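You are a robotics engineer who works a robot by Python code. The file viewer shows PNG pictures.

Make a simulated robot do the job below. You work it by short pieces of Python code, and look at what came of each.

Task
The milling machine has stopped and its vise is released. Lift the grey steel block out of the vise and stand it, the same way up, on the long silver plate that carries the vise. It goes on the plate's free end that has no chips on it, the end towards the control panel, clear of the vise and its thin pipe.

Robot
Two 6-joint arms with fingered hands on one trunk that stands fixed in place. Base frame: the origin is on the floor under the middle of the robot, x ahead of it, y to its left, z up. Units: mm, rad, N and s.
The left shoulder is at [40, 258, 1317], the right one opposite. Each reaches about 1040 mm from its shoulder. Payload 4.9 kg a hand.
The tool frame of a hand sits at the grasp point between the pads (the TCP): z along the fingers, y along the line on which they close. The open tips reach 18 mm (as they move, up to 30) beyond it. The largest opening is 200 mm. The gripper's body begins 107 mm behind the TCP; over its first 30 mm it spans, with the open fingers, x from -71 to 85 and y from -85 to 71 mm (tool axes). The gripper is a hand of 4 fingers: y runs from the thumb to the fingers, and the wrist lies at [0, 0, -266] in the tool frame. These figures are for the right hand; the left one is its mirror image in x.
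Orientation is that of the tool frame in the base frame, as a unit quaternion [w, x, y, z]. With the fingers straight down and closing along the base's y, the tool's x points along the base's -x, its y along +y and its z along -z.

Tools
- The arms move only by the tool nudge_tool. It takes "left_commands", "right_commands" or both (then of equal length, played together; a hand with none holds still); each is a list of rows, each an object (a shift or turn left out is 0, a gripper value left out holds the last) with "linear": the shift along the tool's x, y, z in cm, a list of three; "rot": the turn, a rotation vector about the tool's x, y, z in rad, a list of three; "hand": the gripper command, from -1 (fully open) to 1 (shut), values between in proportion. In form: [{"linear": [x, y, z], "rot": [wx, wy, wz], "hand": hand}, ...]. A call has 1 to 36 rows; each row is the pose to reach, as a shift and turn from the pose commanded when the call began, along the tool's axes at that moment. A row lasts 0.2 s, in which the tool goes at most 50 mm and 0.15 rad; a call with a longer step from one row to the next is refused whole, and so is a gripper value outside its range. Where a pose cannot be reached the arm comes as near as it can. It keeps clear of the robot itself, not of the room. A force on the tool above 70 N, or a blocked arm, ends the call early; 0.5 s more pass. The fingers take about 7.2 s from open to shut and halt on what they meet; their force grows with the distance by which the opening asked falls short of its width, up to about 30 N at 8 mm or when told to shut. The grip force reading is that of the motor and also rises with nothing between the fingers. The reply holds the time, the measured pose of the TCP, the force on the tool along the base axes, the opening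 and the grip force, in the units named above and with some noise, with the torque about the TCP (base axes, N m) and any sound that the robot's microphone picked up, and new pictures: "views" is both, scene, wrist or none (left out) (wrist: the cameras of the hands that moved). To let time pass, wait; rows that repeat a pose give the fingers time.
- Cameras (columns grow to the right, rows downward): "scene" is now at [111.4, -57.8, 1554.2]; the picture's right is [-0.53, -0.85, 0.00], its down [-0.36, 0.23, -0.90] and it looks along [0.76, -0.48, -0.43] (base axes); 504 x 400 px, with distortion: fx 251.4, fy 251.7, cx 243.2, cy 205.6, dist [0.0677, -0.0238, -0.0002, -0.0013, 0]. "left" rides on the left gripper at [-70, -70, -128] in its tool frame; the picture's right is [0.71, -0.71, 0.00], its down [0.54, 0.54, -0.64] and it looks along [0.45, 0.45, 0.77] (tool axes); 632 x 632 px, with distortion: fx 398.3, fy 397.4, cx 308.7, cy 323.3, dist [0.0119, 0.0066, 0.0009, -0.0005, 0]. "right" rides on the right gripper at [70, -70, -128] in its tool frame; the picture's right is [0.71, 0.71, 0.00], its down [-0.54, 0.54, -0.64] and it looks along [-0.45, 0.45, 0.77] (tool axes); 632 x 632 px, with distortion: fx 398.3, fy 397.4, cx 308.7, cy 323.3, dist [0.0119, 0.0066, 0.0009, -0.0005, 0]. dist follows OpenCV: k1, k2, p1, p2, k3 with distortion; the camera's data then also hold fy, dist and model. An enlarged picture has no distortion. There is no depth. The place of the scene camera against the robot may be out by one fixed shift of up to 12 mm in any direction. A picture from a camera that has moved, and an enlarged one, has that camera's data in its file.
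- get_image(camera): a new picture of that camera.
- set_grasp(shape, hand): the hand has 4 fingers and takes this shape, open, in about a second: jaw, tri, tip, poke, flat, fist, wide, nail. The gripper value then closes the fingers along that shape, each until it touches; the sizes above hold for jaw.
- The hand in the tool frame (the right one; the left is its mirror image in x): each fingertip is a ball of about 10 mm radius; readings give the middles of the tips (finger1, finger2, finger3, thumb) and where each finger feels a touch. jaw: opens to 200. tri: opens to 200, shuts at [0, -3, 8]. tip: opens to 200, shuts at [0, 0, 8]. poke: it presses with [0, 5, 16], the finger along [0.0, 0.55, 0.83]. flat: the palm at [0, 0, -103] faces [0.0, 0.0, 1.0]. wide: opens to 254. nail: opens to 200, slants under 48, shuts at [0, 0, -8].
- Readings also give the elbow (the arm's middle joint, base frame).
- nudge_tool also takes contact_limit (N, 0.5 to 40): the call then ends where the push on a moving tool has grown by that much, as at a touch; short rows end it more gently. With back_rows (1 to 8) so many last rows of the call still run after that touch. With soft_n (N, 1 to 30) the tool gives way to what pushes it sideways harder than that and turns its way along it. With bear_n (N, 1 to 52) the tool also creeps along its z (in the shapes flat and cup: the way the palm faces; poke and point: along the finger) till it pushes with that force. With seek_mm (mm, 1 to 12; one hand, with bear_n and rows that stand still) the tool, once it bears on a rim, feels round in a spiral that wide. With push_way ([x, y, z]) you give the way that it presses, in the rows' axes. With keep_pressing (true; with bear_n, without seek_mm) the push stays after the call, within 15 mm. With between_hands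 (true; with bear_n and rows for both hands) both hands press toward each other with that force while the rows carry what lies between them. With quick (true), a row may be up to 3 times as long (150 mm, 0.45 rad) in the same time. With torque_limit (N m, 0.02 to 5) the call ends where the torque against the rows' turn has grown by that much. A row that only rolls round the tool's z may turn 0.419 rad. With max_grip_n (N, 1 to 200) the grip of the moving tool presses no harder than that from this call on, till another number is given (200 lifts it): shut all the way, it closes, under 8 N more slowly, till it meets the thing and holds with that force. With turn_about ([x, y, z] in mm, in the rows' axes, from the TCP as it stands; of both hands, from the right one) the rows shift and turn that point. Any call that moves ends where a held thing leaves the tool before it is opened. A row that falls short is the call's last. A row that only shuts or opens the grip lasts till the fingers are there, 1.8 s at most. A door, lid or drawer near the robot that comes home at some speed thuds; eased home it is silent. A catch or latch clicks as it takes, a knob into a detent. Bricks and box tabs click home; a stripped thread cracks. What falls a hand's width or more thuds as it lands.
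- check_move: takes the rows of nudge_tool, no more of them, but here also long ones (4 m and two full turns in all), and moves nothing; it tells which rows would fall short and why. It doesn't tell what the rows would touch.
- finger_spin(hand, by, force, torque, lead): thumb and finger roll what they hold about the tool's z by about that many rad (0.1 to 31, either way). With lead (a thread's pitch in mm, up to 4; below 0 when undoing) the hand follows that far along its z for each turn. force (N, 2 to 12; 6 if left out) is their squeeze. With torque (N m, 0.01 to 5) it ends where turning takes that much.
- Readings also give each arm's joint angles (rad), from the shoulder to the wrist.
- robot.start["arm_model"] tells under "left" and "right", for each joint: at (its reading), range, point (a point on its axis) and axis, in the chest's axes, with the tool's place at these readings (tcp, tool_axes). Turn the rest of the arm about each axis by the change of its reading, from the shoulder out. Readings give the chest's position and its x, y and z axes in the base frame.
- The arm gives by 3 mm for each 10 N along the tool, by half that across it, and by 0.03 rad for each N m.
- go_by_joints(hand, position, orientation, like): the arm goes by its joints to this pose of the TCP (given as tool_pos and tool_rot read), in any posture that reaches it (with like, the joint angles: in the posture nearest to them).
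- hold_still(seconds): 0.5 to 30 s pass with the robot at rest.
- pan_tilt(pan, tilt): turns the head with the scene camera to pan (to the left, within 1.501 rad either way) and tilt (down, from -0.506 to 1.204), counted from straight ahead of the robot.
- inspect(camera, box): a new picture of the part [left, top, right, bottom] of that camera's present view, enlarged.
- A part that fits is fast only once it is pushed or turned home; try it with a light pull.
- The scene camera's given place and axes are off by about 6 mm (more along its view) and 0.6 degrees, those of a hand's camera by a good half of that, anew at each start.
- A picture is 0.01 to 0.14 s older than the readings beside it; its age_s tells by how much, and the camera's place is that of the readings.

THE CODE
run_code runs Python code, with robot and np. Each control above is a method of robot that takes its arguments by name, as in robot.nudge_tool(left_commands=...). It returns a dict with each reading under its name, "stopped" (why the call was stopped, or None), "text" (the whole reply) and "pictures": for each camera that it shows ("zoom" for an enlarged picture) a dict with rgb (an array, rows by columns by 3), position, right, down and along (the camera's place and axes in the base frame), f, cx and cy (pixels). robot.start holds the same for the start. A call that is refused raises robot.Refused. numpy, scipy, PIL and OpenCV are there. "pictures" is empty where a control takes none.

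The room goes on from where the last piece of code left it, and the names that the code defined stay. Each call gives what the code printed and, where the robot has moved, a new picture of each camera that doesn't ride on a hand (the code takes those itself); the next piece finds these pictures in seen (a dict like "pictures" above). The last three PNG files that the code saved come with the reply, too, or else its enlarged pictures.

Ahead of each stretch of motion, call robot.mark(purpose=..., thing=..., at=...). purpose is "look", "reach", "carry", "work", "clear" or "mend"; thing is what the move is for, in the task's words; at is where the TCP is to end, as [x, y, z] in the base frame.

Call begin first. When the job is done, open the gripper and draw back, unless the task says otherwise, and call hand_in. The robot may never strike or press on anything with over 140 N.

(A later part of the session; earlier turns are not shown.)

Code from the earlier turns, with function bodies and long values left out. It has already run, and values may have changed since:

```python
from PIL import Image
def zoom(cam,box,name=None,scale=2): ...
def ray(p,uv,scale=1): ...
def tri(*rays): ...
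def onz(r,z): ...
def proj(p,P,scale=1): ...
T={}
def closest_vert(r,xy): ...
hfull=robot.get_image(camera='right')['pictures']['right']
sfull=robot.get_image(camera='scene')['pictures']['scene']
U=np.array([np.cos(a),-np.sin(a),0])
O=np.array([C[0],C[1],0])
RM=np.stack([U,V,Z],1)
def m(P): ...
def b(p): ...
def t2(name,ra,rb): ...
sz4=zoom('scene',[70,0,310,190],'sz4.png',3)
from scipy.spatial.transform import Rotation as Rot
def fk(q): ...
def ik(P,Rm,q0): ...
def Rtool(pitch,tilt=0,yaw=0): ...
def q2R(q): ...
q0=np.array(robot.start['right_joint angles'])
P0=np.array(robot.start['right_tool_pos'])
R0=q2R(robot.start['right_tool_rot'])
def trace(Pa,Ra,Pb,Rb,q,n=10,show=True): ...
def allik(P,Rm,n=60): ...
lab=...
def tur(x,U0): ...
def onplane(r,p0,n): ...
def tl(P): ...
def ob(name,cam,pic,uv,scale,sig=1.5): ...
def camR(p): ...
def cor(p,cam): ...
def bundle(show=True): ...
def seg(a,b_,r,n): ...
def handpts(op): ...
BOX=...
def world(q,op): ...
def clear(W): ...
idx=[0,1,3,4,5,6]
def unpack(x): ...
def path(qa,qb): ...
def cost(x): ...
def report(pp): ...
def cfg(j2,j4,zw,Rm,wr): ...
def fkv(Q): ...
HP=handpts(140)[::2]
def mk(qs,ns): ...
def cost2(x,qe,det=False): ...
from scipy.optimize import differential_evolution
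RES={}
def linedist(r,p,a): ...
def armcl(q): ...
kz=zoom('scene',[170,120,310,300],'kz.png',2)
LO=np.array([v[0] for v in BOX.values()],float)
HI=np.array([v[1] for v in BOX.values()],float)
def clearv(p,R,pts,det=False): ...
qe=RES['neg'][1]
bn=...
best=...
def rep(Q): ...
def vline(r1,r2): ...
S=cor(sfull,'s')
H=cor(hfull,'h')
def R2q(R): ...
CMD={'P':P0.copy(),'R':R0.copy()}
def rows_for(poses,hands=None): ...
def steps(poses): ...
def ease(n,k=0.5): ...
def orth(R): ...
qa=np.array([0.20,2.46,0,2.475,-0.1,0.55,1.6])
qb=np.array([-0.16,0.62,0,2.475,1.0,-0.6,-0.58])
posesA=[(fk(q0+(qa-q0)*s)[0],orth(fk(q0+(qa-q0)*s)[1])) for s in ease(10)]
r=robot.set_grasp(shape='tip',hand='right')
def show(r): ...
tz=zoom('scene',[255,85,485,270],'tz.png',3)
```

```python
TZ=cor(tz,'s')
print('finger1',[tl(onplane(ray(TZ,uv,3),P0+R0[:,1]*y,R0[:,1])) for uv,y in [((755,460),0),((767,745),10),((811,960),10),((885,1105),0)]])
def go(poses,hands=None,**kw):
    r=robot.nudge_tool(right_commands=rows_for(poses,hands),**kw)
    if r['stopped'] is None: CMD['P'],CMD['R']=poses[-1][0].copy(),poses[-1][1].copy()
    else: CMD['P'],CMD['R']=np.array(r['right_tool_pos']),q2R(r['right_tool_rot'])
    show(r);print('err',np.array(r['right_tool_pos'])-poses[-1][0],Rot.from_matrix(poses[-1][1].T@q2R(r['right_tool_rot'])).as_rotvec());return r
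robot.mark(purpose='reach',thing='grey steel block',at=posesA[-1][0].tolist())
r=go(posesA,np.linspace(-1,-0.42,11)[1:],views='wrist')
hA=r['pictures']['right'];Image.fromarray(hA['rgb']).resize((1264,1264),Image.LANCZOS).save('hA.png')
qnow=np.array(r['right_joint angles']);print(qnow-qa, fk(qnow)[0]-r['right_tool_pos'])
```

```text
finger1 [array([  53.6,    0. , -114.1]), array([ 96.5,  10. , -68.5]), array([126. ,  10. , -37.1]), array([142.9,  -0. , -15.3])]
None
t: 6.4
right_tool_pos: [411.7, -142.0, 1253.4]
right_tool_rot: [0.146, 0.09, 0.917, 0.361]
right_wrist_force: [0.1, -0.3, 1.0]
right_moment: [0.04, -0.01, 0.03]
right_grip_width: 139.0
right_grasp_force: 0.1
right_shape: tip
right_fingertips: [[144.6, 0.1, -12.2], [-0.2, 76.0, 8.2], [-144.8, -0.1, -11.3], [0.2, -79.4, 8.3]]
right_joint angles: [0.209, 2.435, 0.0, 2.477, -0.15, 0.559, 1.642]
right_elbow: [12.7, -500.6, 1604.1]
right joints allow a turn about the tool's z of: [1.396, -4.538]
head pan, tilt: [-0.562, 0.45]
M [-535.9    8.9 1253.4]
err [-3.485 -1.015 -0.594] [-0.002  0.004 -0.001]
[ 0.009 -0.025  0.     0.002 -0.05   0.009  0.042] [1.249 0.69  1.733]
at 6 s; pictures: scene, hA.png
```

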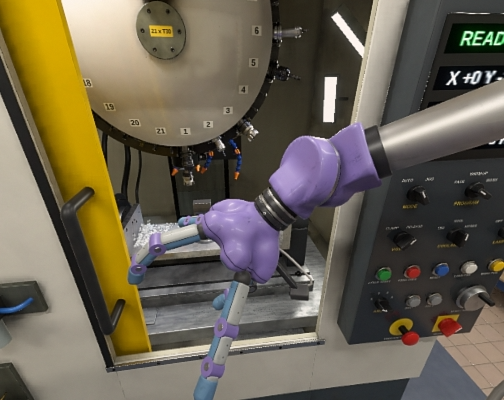

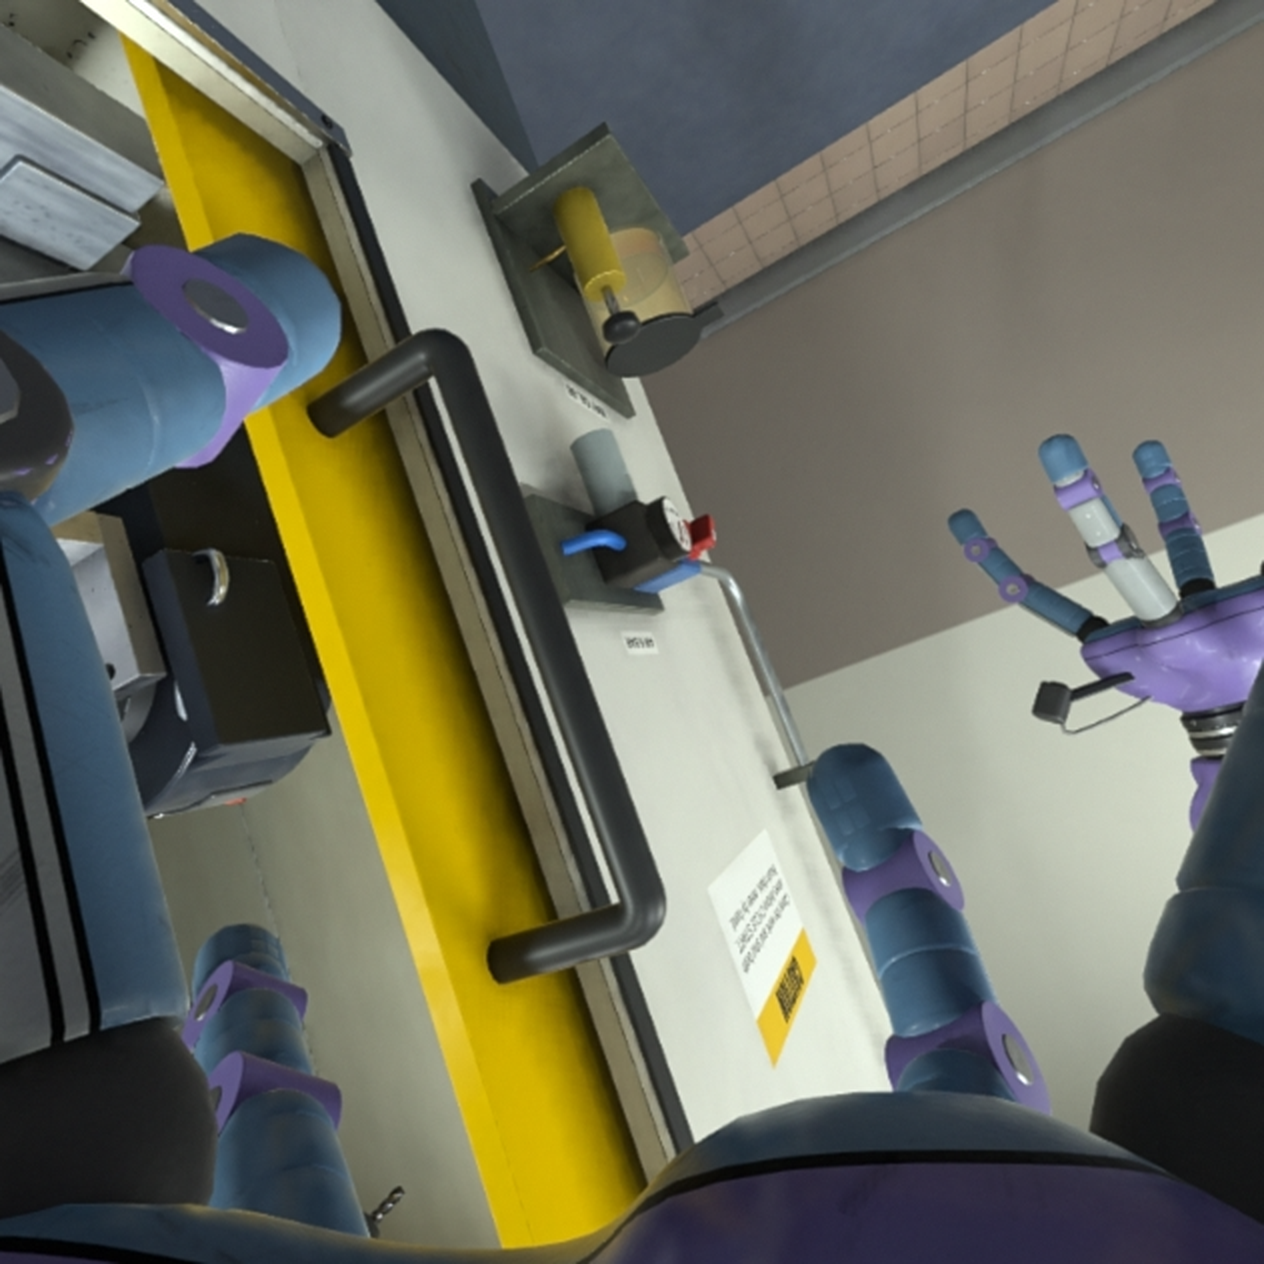

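```python
_,_,ptsn,axn=fk(qnow);Sn=cor(seen['scene'],'s')
for uv in [(440,104),(440,152),(500,82),(500,129),(385,127),(392,172),(358,123),(378,186),(292,138)]: print(uv,linedist(ray(Sn,uv),ptsn[5],axn[4]))
rep(mk([qnow,qb,qe],[12,6]))
Image.fromarray(seen['scene']['rgb']).resize((1512,1200),Image.LANCZOS).save('sA.png')
```

```text
(440, 104) (np.float64(31.6), np.float64(-136.2))
(440, 152) (np.float64(15.2), np.float64(-125.4))
(500, 82) (np.float64(30.4), np.float64(-180.3))
(500, 129) (np.float64(10.9), np.float64(-171.9))
(385, 127) (np.float64(30.0), np.float64(-86.7))
(392, 172) (np.float64(21.2), np.float64(-80.1))
(358, 123) (np.float64(45.7), np.float64(-63.0))
(378, 186) (np.float64(32.4), np.float64(-62.7))
(292, 138) (np.float64(60.9), np.float64(14.3))
[ 0.21  2.44  2.48 -0.15  0.56  1.64] tcp [-535.   10. 1255.] z [ 0.04  0.72 -0.7 ] y [-0.25  0.68  0.69] wr [-545. -180. 1440.] (128, 'panel', 'arm', 'self', 125)
[ 0.18  2.28  2.48 -0.05  0.46  1.46] tcp [-531.   35. 1275.] z [ 0.02  0.83 -0.56] y [-0.34  0.53  0.78] wr [-537. -186. 1423.] (106, 'doorL', 'hand', 'self', 134)
[0.15 2.13 2.48 0.04 0.37 1.27] tcp [-521.   52. 1296.] z [ 0.03  0.91 -0.41] y [-0.41  0.38  0.83] wr [-529. -191. 1404.] (79, 'knobs', 'arm', 'self', 150)
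[0.12 1.98 2.48 0.14 0.27 1.09] tcp [-507.   61. 1314.] z [ 0.06  0.96 -0.27] y [-0.47  0.26  0.84] wr [-524. -194. 1385.] (52, 'knobs', 'arm', 'self', 169)
[0.09 1.83 2.48 0.23 0.17 0.9 ] tcp [-490.   65. 1327.] z [ 0.11  0.98 -0.14] y [-0.51  0.18  0.84] wr [-519. -197. 1364.] (38, 'knobs', 'arm', 'self', 193)
[0.06 1.68 2.48 0.33 0.08 0.72] tcp [-470.   63. 1334.] z [ 0.18  0.98 -0.04] y [-0.55  0.13  0.83] wr [-516. -198. 1343.] (31, 'knobs', 'arm', 'self', 217)
[ 0.02  1.53  2.48  0.42 -0.02  0.53] tcp [-449.   59. 1332.] z [0.25 0.97 0.04] y [-0.57  0.11  0.82] wr [-515. -198. 1321.] (29, 'knobs', 'arm', 'self', 240)
[-0.01  1.38  2.48  0.52 -0.12  0.35] tcp [-431.   54. 1324.] z [0.32 0.94 0.09] y [-0.58  0.12  0.81] wr [-516. -197. 1300.] (31, 'knobs', 'arm', 'self', 261)
[-0.04  1.23  2.48  0.62 -0.21  0.16] tcp [-415.   49. 1308.] z [0.39 0.92 0.11] y [-0.58  0.15  0.8 ] wr [-518. -194. 1279.] (40, 'knobs', 'arm', 'self', 268)
[-0.07  1.07  2.48  0.71 -0.31 -0.02] tcp [-405.   46. 1287.] z [0.44 0.89 0.11] y [-0.57  0.18  0.8 ] wr [-522. -191. 1258.] (46, 'estop', 'arm', 'self', 263)
[-0.1   0.92  2.48  0.81 -0.41 -0.21] tcp [-400.   46. 1263.] z [0.48 0.87 0.09] y [-0.55  0.22  0.8 ] wr [-528. -186. 1239.] (65, 'estop', 'arm', 'self', 256)
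[-0.13  0.77  2.48  0.9  -0.5  -0.39] tcp [-402.   50. 1239.] z [0.5  0.87 0.07] y [-0.54  0.25  0.8 ] wr [-534. -180. 1221.] (84, 'doorL', 'hand', 'self', 248)
[-0.16  0.62  2.48  1.   -0.6  -0.58] tcp [-410.   57. 1216.] z [0.5  0.87 0.05] y [-0.54  0.27  0.8 ] wr [-542. -173. 1204.] (82, 'doorL', 'hand', 'self', 238)
[ 0.01  0.52  2.32  0.91 -0.83 -0.58] tcp [-313.   40. 1190.] z [ 0.64  0.77 -0.07] y [-0.5   0.49  0.71] wr [-482. -164. 1210.] (59, 'doorL', 'hand', 'self', 241)
[ 0.18  0.42  2.16  0.81 -1.05 -0.57] tcp [-229.   20. 1169.] z [ 0.74  0.64 -0.2 ] y [-0.4   0.67  0.63] wr [-426. -150. 1222.] (75, 'axis', 'arm', 'self', 221)
[ 0.34  0.32  2.    0.72 -1.28 -0.57] tcp [-163.    4. 1153.] z [ 0.8   0.5  -0.34] y [-0.28  0.8   0.53] wr [-375. -129. 1242.] (88, 'axis', 'arm', 'self', 210)
[ 0.51  0.23  1.84  0.63 -1.51 -0.57] tcp [-117.   -4. 1146.] z [ 0.81  0.36 -0.47] y [-0.15  0.9   0.42] wr [-331.  -98. 1271.] (63, 'vise', 'hand', 'self', 207)
[ 0.68  0.13  1.68  0.53 -1.73 -0.56] tcp [ -91.   -1. 1150.] z [ 0.77  0.22 -0.6 ] y [-0.06  0.96  0.28] wr [-296.  -59. 1309.] (49, 'vise', 'hand', 'self', 212)
[ 0.85  0.03  1.52  0.44 -1.96 -0.56] tcp [ -85.    8. 1170.] z [ 0.71  0.07 -0.7 ] y [-0.    0.99  0.1 ] wr [-273.  -12. 1357.] (55, 'vise', 'hand', 'self', 218)
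at 6 s; pictures: sA.png
```

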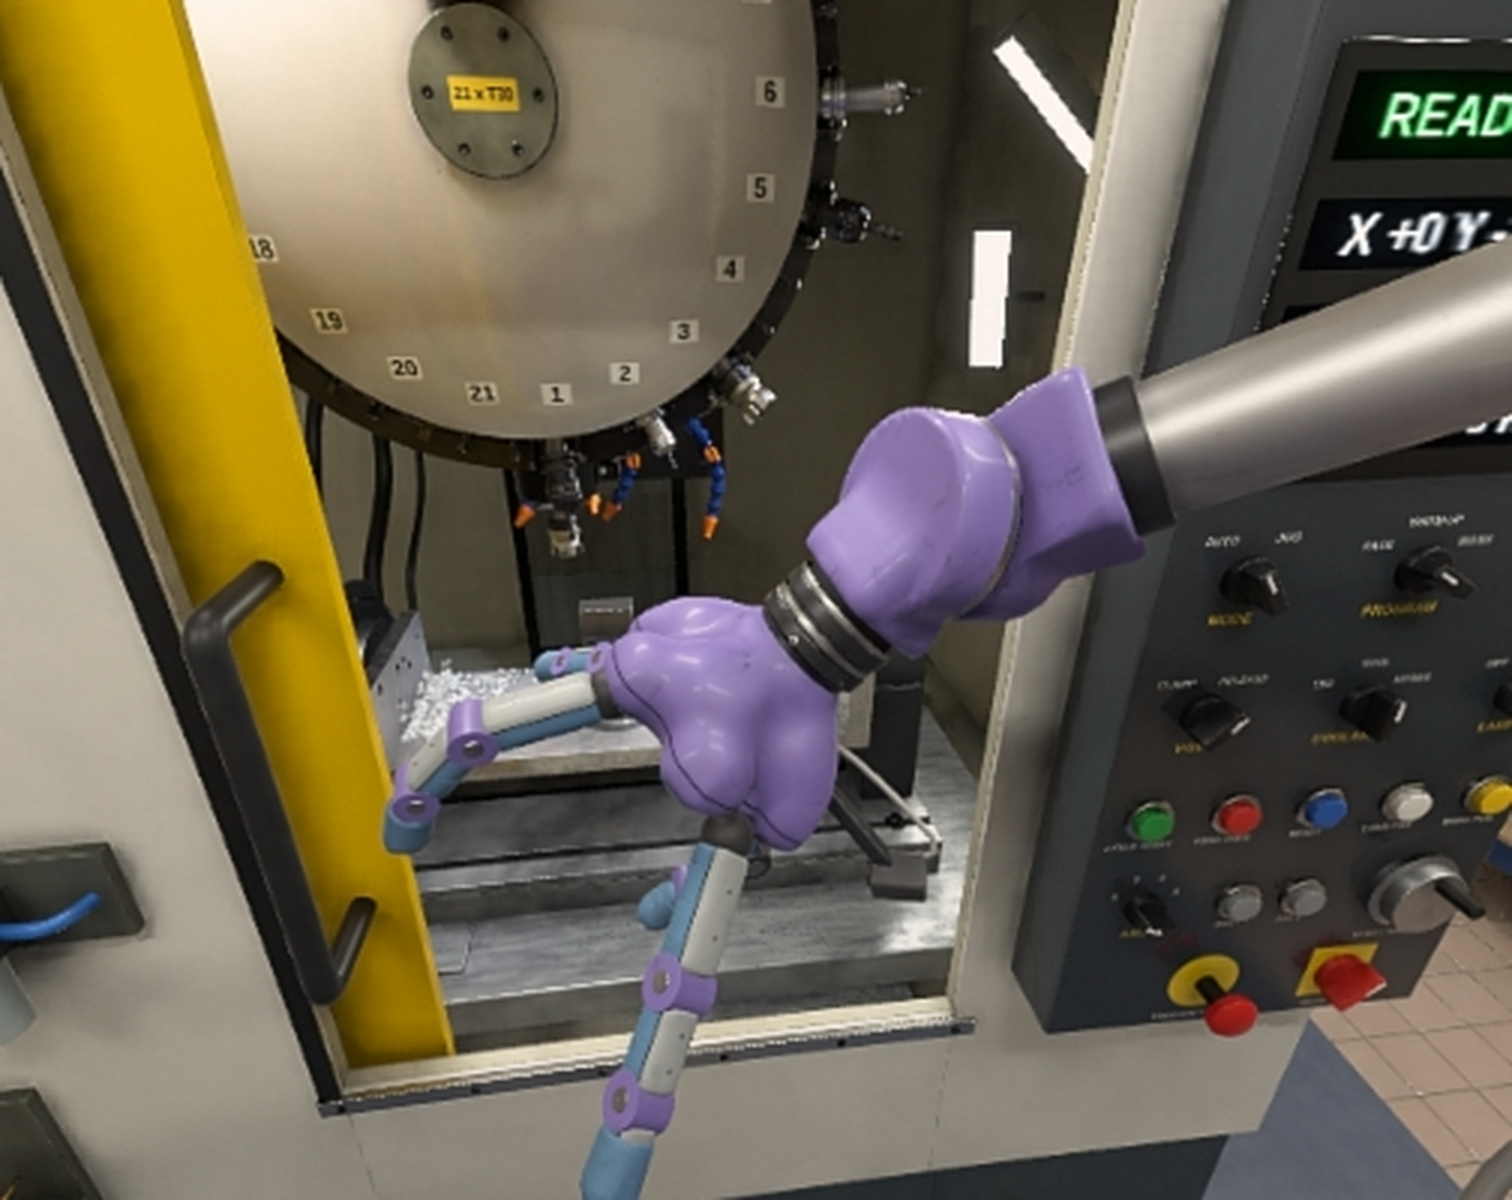

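```python
qb[3]=2.468
Pb,Rb,_,_=fk(qb);Rb=orth(Rb)
robot.mark(purpose='reach',thing='grey steel block',at=Pb.tolist())
r=robot.go_by_joints(hand='right',position=Pb.tolist(),orientation=R2q(Rb),like=qb.tolist())
show(r);print(Pb)
qnow=np.array(r['right_joint angles']);print(qnow-qb, fk(qnow)[0]-r['right_tool_pos'])
hB=robot.get_image(camera='right')['pictures']['right'];Image.fromarray(hB['rgb']).resize((1264,1264),Image.LANCZOS).save('hB.png')
```

```text
None
t: 11.7
right_tool_pos: [548.1, -151.2, 1212.6]
right_tool_rot: [0.52, 0.106, 0.683, 0.502]
right_wrist_force: [0.1, 0.6, 0.0]
right_moment: [0.02, 0.02, -0.02]
right_grip_width: 140.7
right_grasp_force: 0.1
right_shape: tip
right_fingertips: [[145.7, -0.1, -13.1], [-0.3, 79.8, 7.8], [-146.1, 0.3, -13.0], [-0.1, -80.6, 7.7]]
right_joint angles: [-0.593, 2.531, 0.0, 2.47, 1.792, 1.44, -1.361]
right_elbow: [237.2, -472.0, 1550.9]
head pan, tilt: [-0.562, 0.45]
M [-408.    57.4 1212.6]
[ 548.405 -152.725 1213.111]
[-0.433  1.911  0.     0.002  0.792  2.04  -0.781] [-0.127 -0.891  1.473]
at 12 s; pictures: scene, hB.png
```

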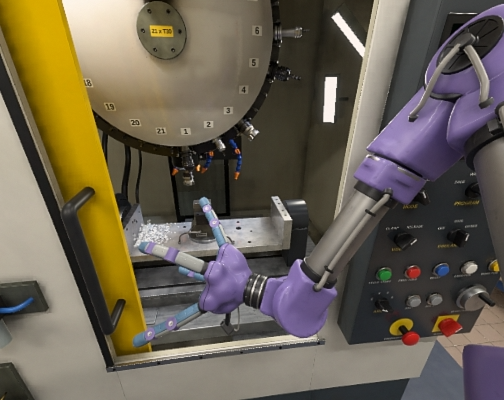

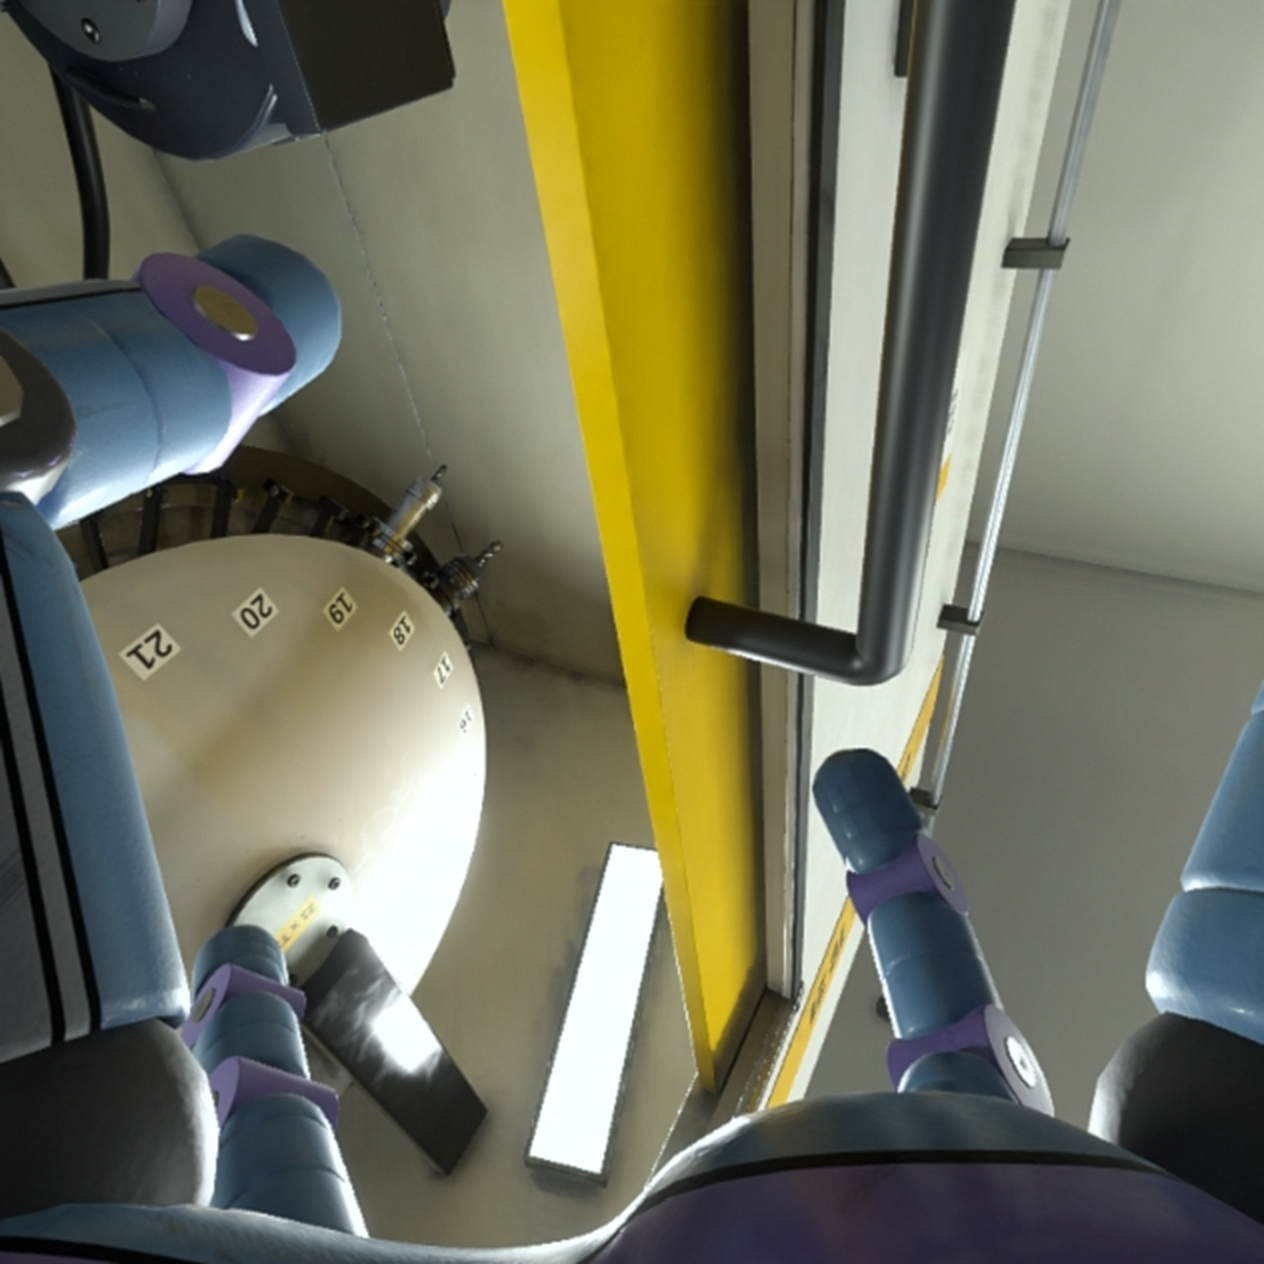

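```python
print(r['text']);print([k for k in r])
CMD['P'],CMD['R']=Pb.copy(),Rb.copy()
qA=np.array([0.209, 2.435, 0.0, 2.477, -0.15, 0.559, 1.642])
rep(mk([qA,qnow],[8]))
for q in allik(Pb,Rb,40): print(q)
for nm,P,R in [('grasp',b([20,12,1142]),Rtool(45,6)),('pre',b([-85,8,1170]),Rtool(45,6)),('mid',b([-229,20,1169]),orth(fk(qb+(qe-qb)/3)[1])),('place',b([-15,-185,1045]),Rtool(45,6))]:
    c=robot.check_move(right_commands=rows_for([(P,R)]));print(nm,c['text']);print({k:v for k,v in c.items() if k not in('text','pictures')})
```

```text
t: 11.7
left_tool_pos: [443.6, 407.3, 1200.0]
left_tool_rot: [0.0, 0.0, 1.0, 0.0]
left_wrist_force: [-0.1, 0.2, -0.5]
left_moment: [-0.03, 0.03, 0.03]
left_grip_width: 199.8
left_grasp_force: 0.1
left_shape: jaw
left_fingertips: [[-109.3, -0.1, 8.9], [-0.2, 109.9, 7.9], [109.8, -0.6, 8.3], [0.5, -110.0, 7.6]]
left_joint angles: [-0.024, 2.395, 0.0, 2.054, 2.731, -1.419, 2.323]
left_elbow: [77.4, 513.9, 1591.2]
right_tool_pos: [548.1, -151.2, 1212.6]
right_tool_rot: [0.52, 0.106, 0.683, 0.502]
right_wrist_force: [0.1, 0.6, 0.0]
right_moment: [0.02, 0.02, -0.02]
right_grip_width: 140.7
right_grasp_force: 0.1
right_shape: tip
right_fingertips: [[145.7, -0.1, -13.1], [-0.3, 79.8, 7.8], [-146.1, 0.3, -13.0], [-0.1, -80.6, 7.7]]
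right_joint angles: [-0.593, 2.531, 0.0, 2.47, 1.792, 1.44, -1.361]
right_elbow: [237.2, -472.0, 1550.9]
chest position: [0.0, 0.5, 1317.4]
chest axes: [[1.0, 0.0, -0.0002], [0.0, 1.0, -0.0004], [0.0002, 0.0004, 1.0]]
head pan, tilt: [-0.562, 0.45]
['stopped', 'text', 't', 'left_tool_pos', 'left_tool_rot', 'left_wrist_force', 'left_moment', 'left_grip_width', 'left_grasp_force', 'left_shape', 'left_fingertips', 'left_joint angles', 'left_elbow', 'right_tool_pos', 'right_tool_rot', 'right_wrist_force', 'right_moment', 'right_grip_width', 'right_grasp_force', 'right_shape', 'right_fingertips', 'right_joint angles', 'right_elbow', 'chest position', 'chest axes', 'head pan, tilt', 'pictures']
[ 0.21  2.44  2.48 -0.15  0.56  1.64] tcp [-535.   10. 1255.] z [ 0.04  0.72 -0.7 ] y [-0.25  0.68  0.69] wr [-545. -180. 1440.] (128, 'panel', 'arm', 'self', 125)
[0.11 2.45 2.48 0.09 0.67 1.27] tcp [-575.   23. 1239.] z [-0.15  0.75 -0.65] y [-0.28  0.6   0.75] wr [-535. -175. 1412.] (107, 'doorL', 'hand', 'self', 93)
[0.01 2.46 2.48 0.34 0.78 0.89] tcp [-605.   40. 1241.] z [-0.29  0.8  -0.53] y [-0.29  0.46  0.84] wr [-528. -171. 1383.] (100, 'doorL', 'hand', 'self', 71)
[-0.09  2.47  2.47  0.58  0.89  0.52] tcp [-617.   60. 1255.] z [-0.35  0.86 -0.37] y [-0.27  0.28  0.92] wr [-523. -168. 1353.] (86, 'handle', 'hand', 'self', 63)
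[-0.19  2.48  2.47  0.82  1.    0.14] tcp [-606.   80. 1271.] z [-0.32  0.93 -0.19] y [-0.26  0.11  0.96] wr [-521. -167. 1322.] (74, 'handle', 'hand', 'self', 73)
[-0.29  2.5   2.47  1.06  1.11 -0.23] tcp [-574.   94. 1282.] z [-0.2   0.98 -0.04] y [-0.3  -0.02  0.95] wr [-522. -167. 1292.] (64, 'doorL', 'hand', 'self', 106)
[-0.39  2.51  2.47  1.31  1.22 -0.61] tcp [-525.   98. 1278.] z [0.   1.   0.06] y [-0.39 -0.06  0.92] wr [-526. -168. 1261.] (53, 'panel', 'arm', 'self', 161)
[-0.49  2.52  2.47  1.55  1.33 -0.99] tcp [-466.   86. 1256.] z [0.25 0.96 0.09] y [-0.49  0.04  0.87] wr [-532. -170. 1231.] (45, 'panel', 'arm', 'self', 225)
[-0.59  2.53  2.47  1.79  1.44 -1.36] tcp [-408.   56. 1214.] z [0.5  0.86 0.04] y [-0.54  0.27  0.8 ] wr [-541. -173. 1202.] (31, 'panel', 'arm', 'self', 239)
[-0.592  2.522  0.     2.468 -0.533 -1.427  2.605]
[-0.16   0.62   0.     2.468 -2.448  0.6    2.254]
[-0.16   0.62   0.     2.468  1.    -0.6   -0.58 ]
[-0.592  2.523  0.     2.468  1.792  1.427 -1.354]
grasp right hand would fall short: row 1 (row 1: joint 2 at its end (1 is at the shoulder); short by 350.0 mm and 0.995 rad; another posture of the arm reaches the last pose)
right fingertips at the last pose, as now bent (base frame): [[820.0, -315.0, 1049.0], [957.0, -301.0, 1145.0], [999.0, -421.0, 1254.0], [890.0, -446.0, 1128.0]]
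{'stopped': None, 'right hand would fall short': 'row 1 (row 1: joint 2 at its end (1 is at the shoulder); short by 350.0 mm and 0.995 rad; another posture of the arm reaches the last pose)', 'right fingertips at the last pose, as now bent (base frame)': [[820.0, -315.0, 1049.0], [957.0, -301.0, 1145.0], [999.0, -421.0, 1254.0], [890.0, -446.0, 1128.0]]}
pre right hand would fall short: row 1 (row 1: joint 2 at its end (1 is at the shoulder); short by 257.0 mm and 0.96 rad; another posture of the arm reaches the last pose)
right fingertips at the last pose, as now bent (base frame): [[723.0, -275.0, 1076.0], [860.0, -260.0, 1173.0], [902.0, -381.0, 1282.0], [793.0, -406.0, 1156.0]]
{'stopped': None, 'right hand would fall short': 'row 1 (row 1: joint 2 at its end (1 is at the shoulder); short by 257.0 mm and 0.96 rad; another posture of the arm reaches the last pose)', 'right fingertips at the last pose, as now bent (base frame)': [[723.0, -275.0, 1076.0], [860.0, -260.0, 1173.0], [902.0, -381.0, 1282.0], [793.0, -406.0, 1156.0]]}
mid right hand would fall short: row 1 (row 1: joint 2 at its end (1 is at the shoulder); short by 95.0 mm and 0.244 rad; another posture of the arm reaches the last pose)
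right fingertips at the last pose, as now bent (base frame): [[635.0, -180.0, 1062.0], [696.0, -196.0, 1218.0], [731.0, -347.0, 1281.0], [710.0, -320.0, 1117.0]]
{'stopped': None, 'right hand would fall short': 'row 1 (row 1: joint 2 at its end (1 is at the shoulder); short by 95.0 mm and 0.244 rad; another posture of the arm reaches the last pose)', 'right fingertips at the last pose, as now bent (base frame)': [[635.0, -180.0, 1062.0], [696.0, -196.0, 1218.0], [731.0, -347.0, 1281.0], [710.0, -320.0, 1117.0]]}
place right hand would fall short: row 1 (row 1: joint 4 at its end (1 is at the shoulder); short by 131.0 mm and 0.332 rad; another posture of the arm reaches the last pose)
right fingertips at the last pose, as now bent (base frame): [[706.0, -480.0, 951.0], [843.0, -465.0, 1048.0], [885.0, -585.0, 1157.0], [776.0, -610.0, 1031.0]]
{'stopped': None, 'right hand would fall short': 'row 1 (row 1: joint 4 at its end (1 is at the shoulder); short by 131.0 mm and 0.332 rad; another posture of the arm reaches the last pose)', 'right fingertips at the last pose, as now bent (base frame)': [[706.0, -480.0, 951.0], [843.0, -465.0, 1048.0], [885.0, -585.0, 1157.0], [776.0, -610.0, 1031.0]]}
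at 12 s; pictures: scene
```

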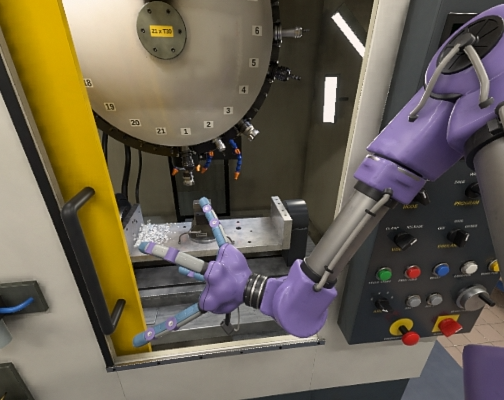

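```python
sB=seen['scene']
az=zoom('scene',[300,20,504,280],'az.png',3)
im=Image.fromarray(kz['rgb']).crop((140,20,380,300)).resize((1200,1400),Image.LANCZOS);im.save('kz5.png')
im=Image.fromarray(hfull['rgb']).crop((0,0,240,240)).resize((1200,1200),Image.LANCZOS);im.save('hk.png')
```

```text
{'position': array([ 111.6,  -56.9, 1553.6]), 'right': array([-0.532, -0.846,  0.   ]), 'down': array([-0.369,  0.232, -0.9  ]), 'along': array([ 0.762, -0.479, -0.435]), 'f': 392.0, 'cx': 106.4, 'cy': 280.5, 'age_s': 0.023} (396, 504, 3)
at 12 s; pictures: az.png, kz5.png, hk.png
```

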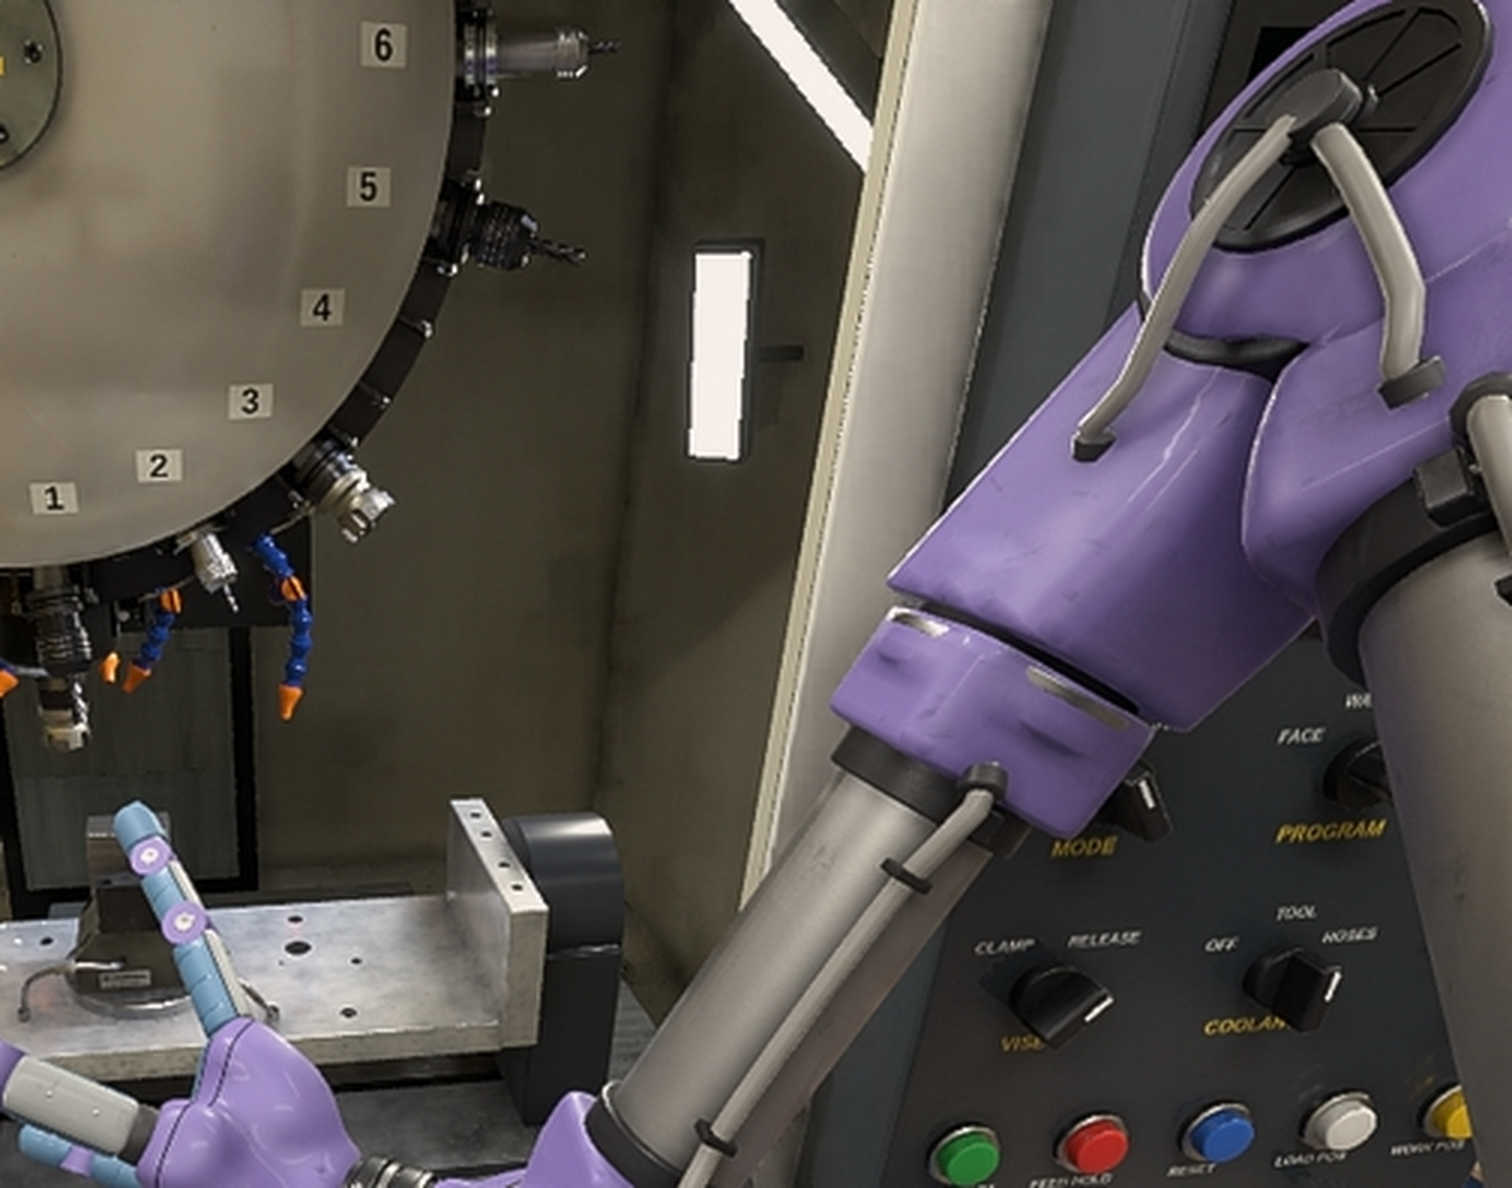

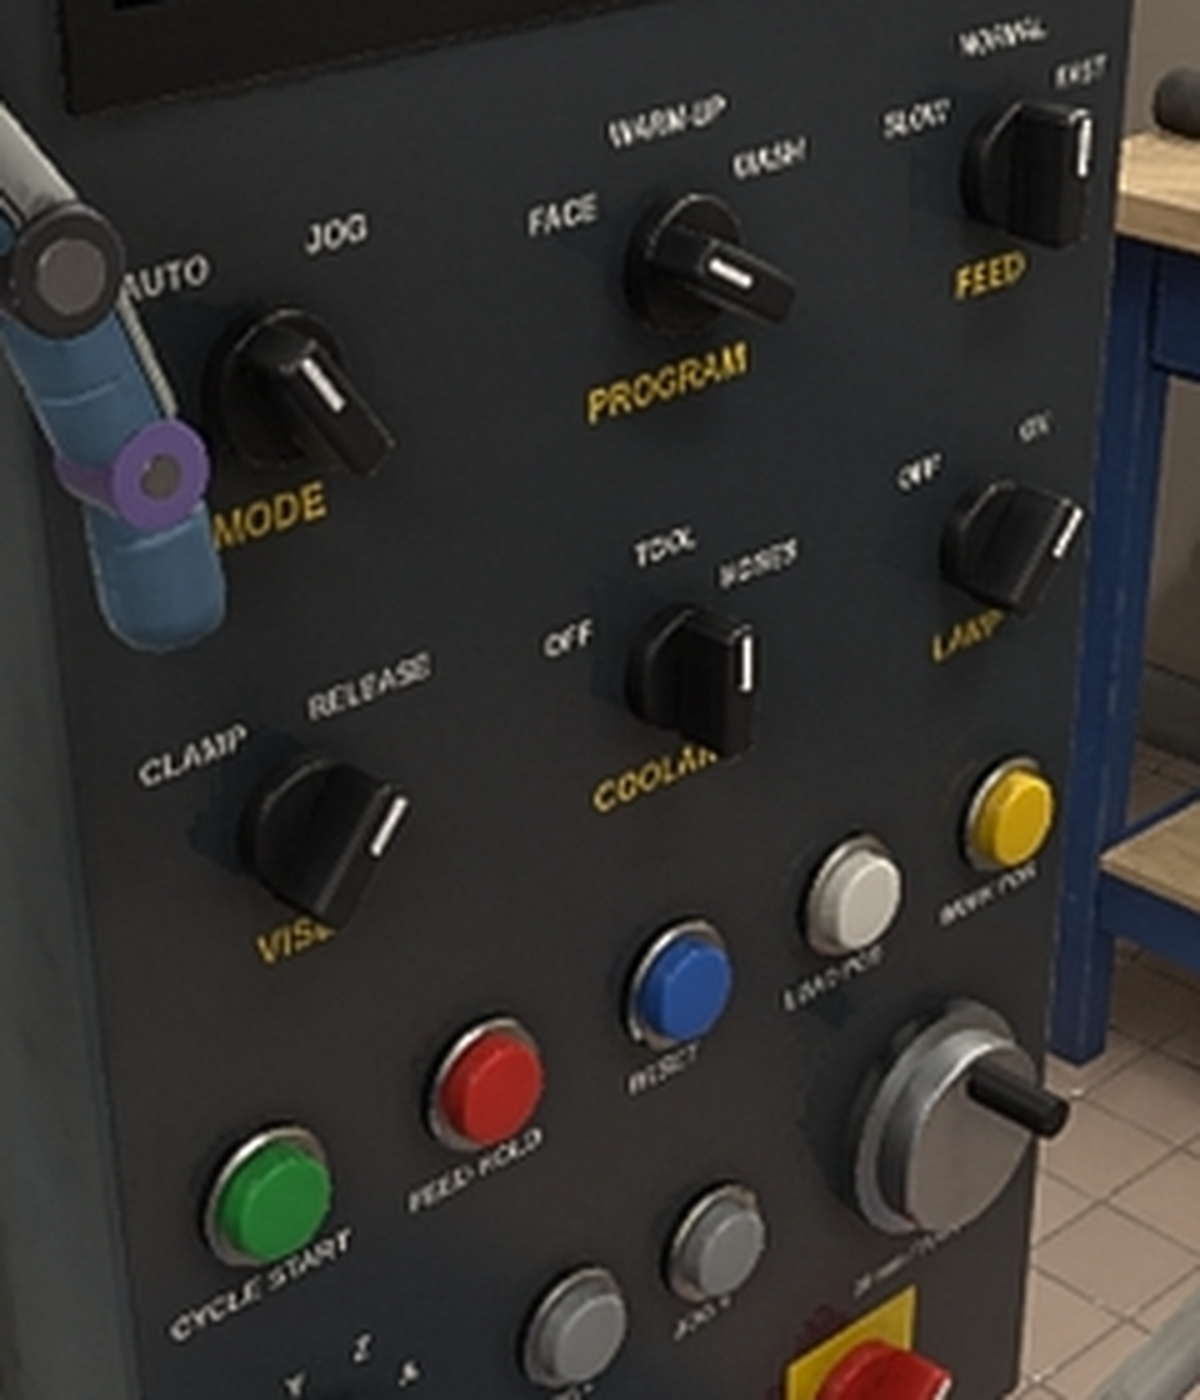

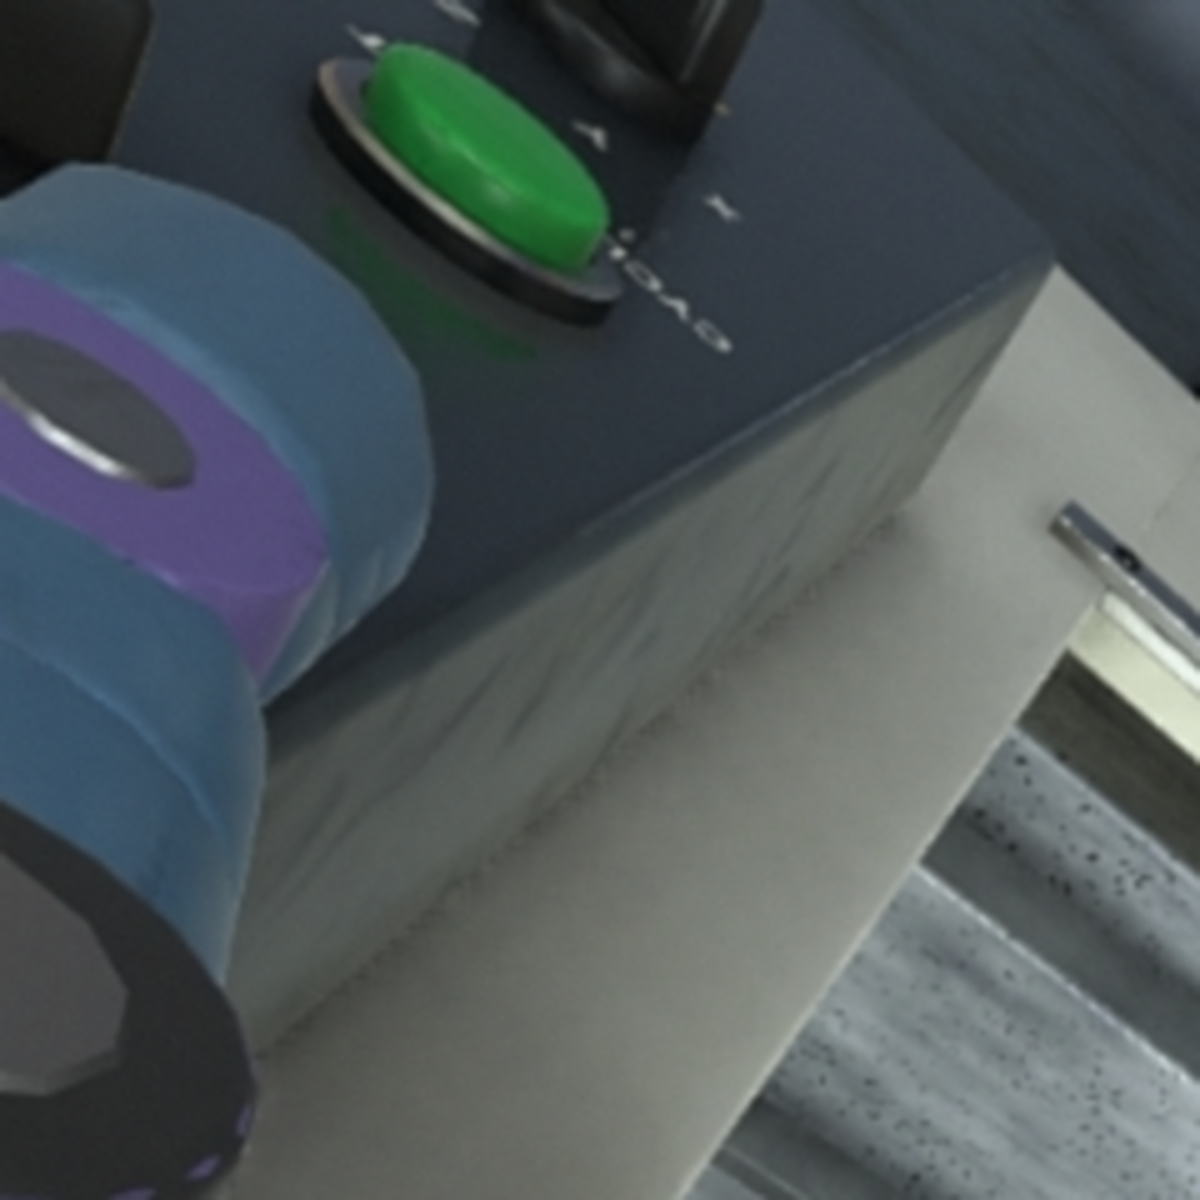

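```python
def kz5(uv): return (uv[0]+700,uv[1]+100)
for k,a_,b_ in [('lab21',lab[21],(150,652)),('lab20',lab[20],(256,612)),('lab19',lab[19],(341,608))]:
    ob(k,'s',sz4,a_,3,2);ob(k,'h',hB,b_,2,2)
for k,a_,b_ in [('hub1',(529,319),(294,880)),('hub2',(456,207),(335,883)),('hub3',(497,90),(333,931))]:
    ob(k,'s',sz4,a_,3,2);ob(k,'h',hB,b_,2,2)
ob('cycC','s',kz,kz5((182,1329)),5,3);ob('cycC','h',hfull,(714,339),5,3)
ob('axY','s',kz,kz5((294,1384)),5,3);ob('axY','h',hfull,(592,132),5,3)
ob('axZ','s',kz,kz5((362,1347)),5,3);ob('axZ','h',hfull,(457,11),5,3)
ob('tabcorner','h',hfull,(744,675),2,2);ob('tabcorner','h',hA,(18,156),2,2)
bundle(False)
for k in ['top FL','top FR','top BR','top BL','plate FR','lab21','lab19','hub1','cycC','axY','axZ','green','panel BL','panel BR','mode knob','vise knob','endmill tip','tool2 tip','nozzleB']: print(k,m(T[k]))
KZ=cor(kz,'s')
for nm,base,top in [('mode',(272,386),(342,409)),('vise',(300,826),(376,855)),('coolant',(676,665),(746,692)),('program',(679,260),(753,282))]:
    Pb_=onplane(ray(KZ,kz5(base),5),T['cycC'],U);o,d=ray(KZ,kz5(top),5);t=np.linalg.lstsq(np.c_[d,U],Pb_-o,rcond=None)[0];print(nm,m(Pb_),t[1])
_,_,ptsn,axn=fk(qnow);AZ=cor(az,'s')
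for uv in [(888,580),(1190,730),(832,705),(1070,840),(838,770),(990,855),(620,1085),(770,1130),(1143,270),(1250,80)]: print(uv,linedist(ray(AZ,uv,3),ptsn[5],axn[4]))
print(proj(AZ,[ptsn[3],ptsn[4],ptsn[5],r['right_elbow']],3))
```

```text
{'s': array([ 4.623,  4.219, -3.912, -0.007, -0.012,  0.001]), 'h': array([ 0.173, -3.253,  2.066,  0.003,  0.001,  0.004])} rms 0.37304011619686495
top FL [   2.6   42.2 1146.9]
top FR [  -0.4  -23.1 1148.5]
top BR [  35.7  -22.8 1147.6]
top BL [  37.1   42.6 1147.1]
plate FR [ -87.  -279.8 1002.5]
lab21 [   0.8  116.1 1409.3]
lab19 [   0.2  249.6 1479.8]
hub1 [ -31.3   92.  1621.1]
cycC [-448.9 -374.3 1140.4]
axY [-449.4 -404.9 1106.9]
axZ [-449.6 -424.7 1106.9]
green [-458.7 -397.3 1171.7]
panel BL [-446.3 -361.8  939. ]
panel BR [-464.8 -670.7  966. ]
mode knob [-488.  -396.5 1369. ]
vise knob [-488.  -396.9 1273.7]
endmill tip [  31.5   39.4 1229.6]
tool2 tip [  76.   -85.  1302.5]
nozzleB [ 321.4 -145.5 1119.5]
mode [-448.9 -417.6 1355.6] 21.79189469225532
vise [-448.9 -417.2 1255.2] 24.108417413056703
coolant [-448.9 -532.8 1255.6] 23.099205805402644
program [-448.9 -532.8 1356.3] 22.973018346103256
(888, 580) (np.float64(48.2), np.float64(-272.8))
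(1190, 730) (np.float64(46.2), np.float64(-272.9))
(832, 705) (np.float64(41.0), np.float64(-231.2))
(1070, 840) (np.float64(39.1), np.float64(-230.2))
(838, 770) (np.float64(27.9), np.float64(-214.2))
(990, 855) (np.float64(24.0), np.float64(-214.7))
(620, 1085) (np.float64(27.8), np.float64(-80.0))
(770, 1130) (np.float64(21.1), np.float64(-99.0))
(1143, 270) (np.float64(37.2), np.float64(-378.2))
(1250, 80) (np.float64(42.2), np.float64(-429.8))
[[1448.089  250.493]
 [1029.158  661.152]
 [ 569.802 1293.949]
 [1448.49   258.123]]
at 12 s; pictures: none, as the robot has not moved
```

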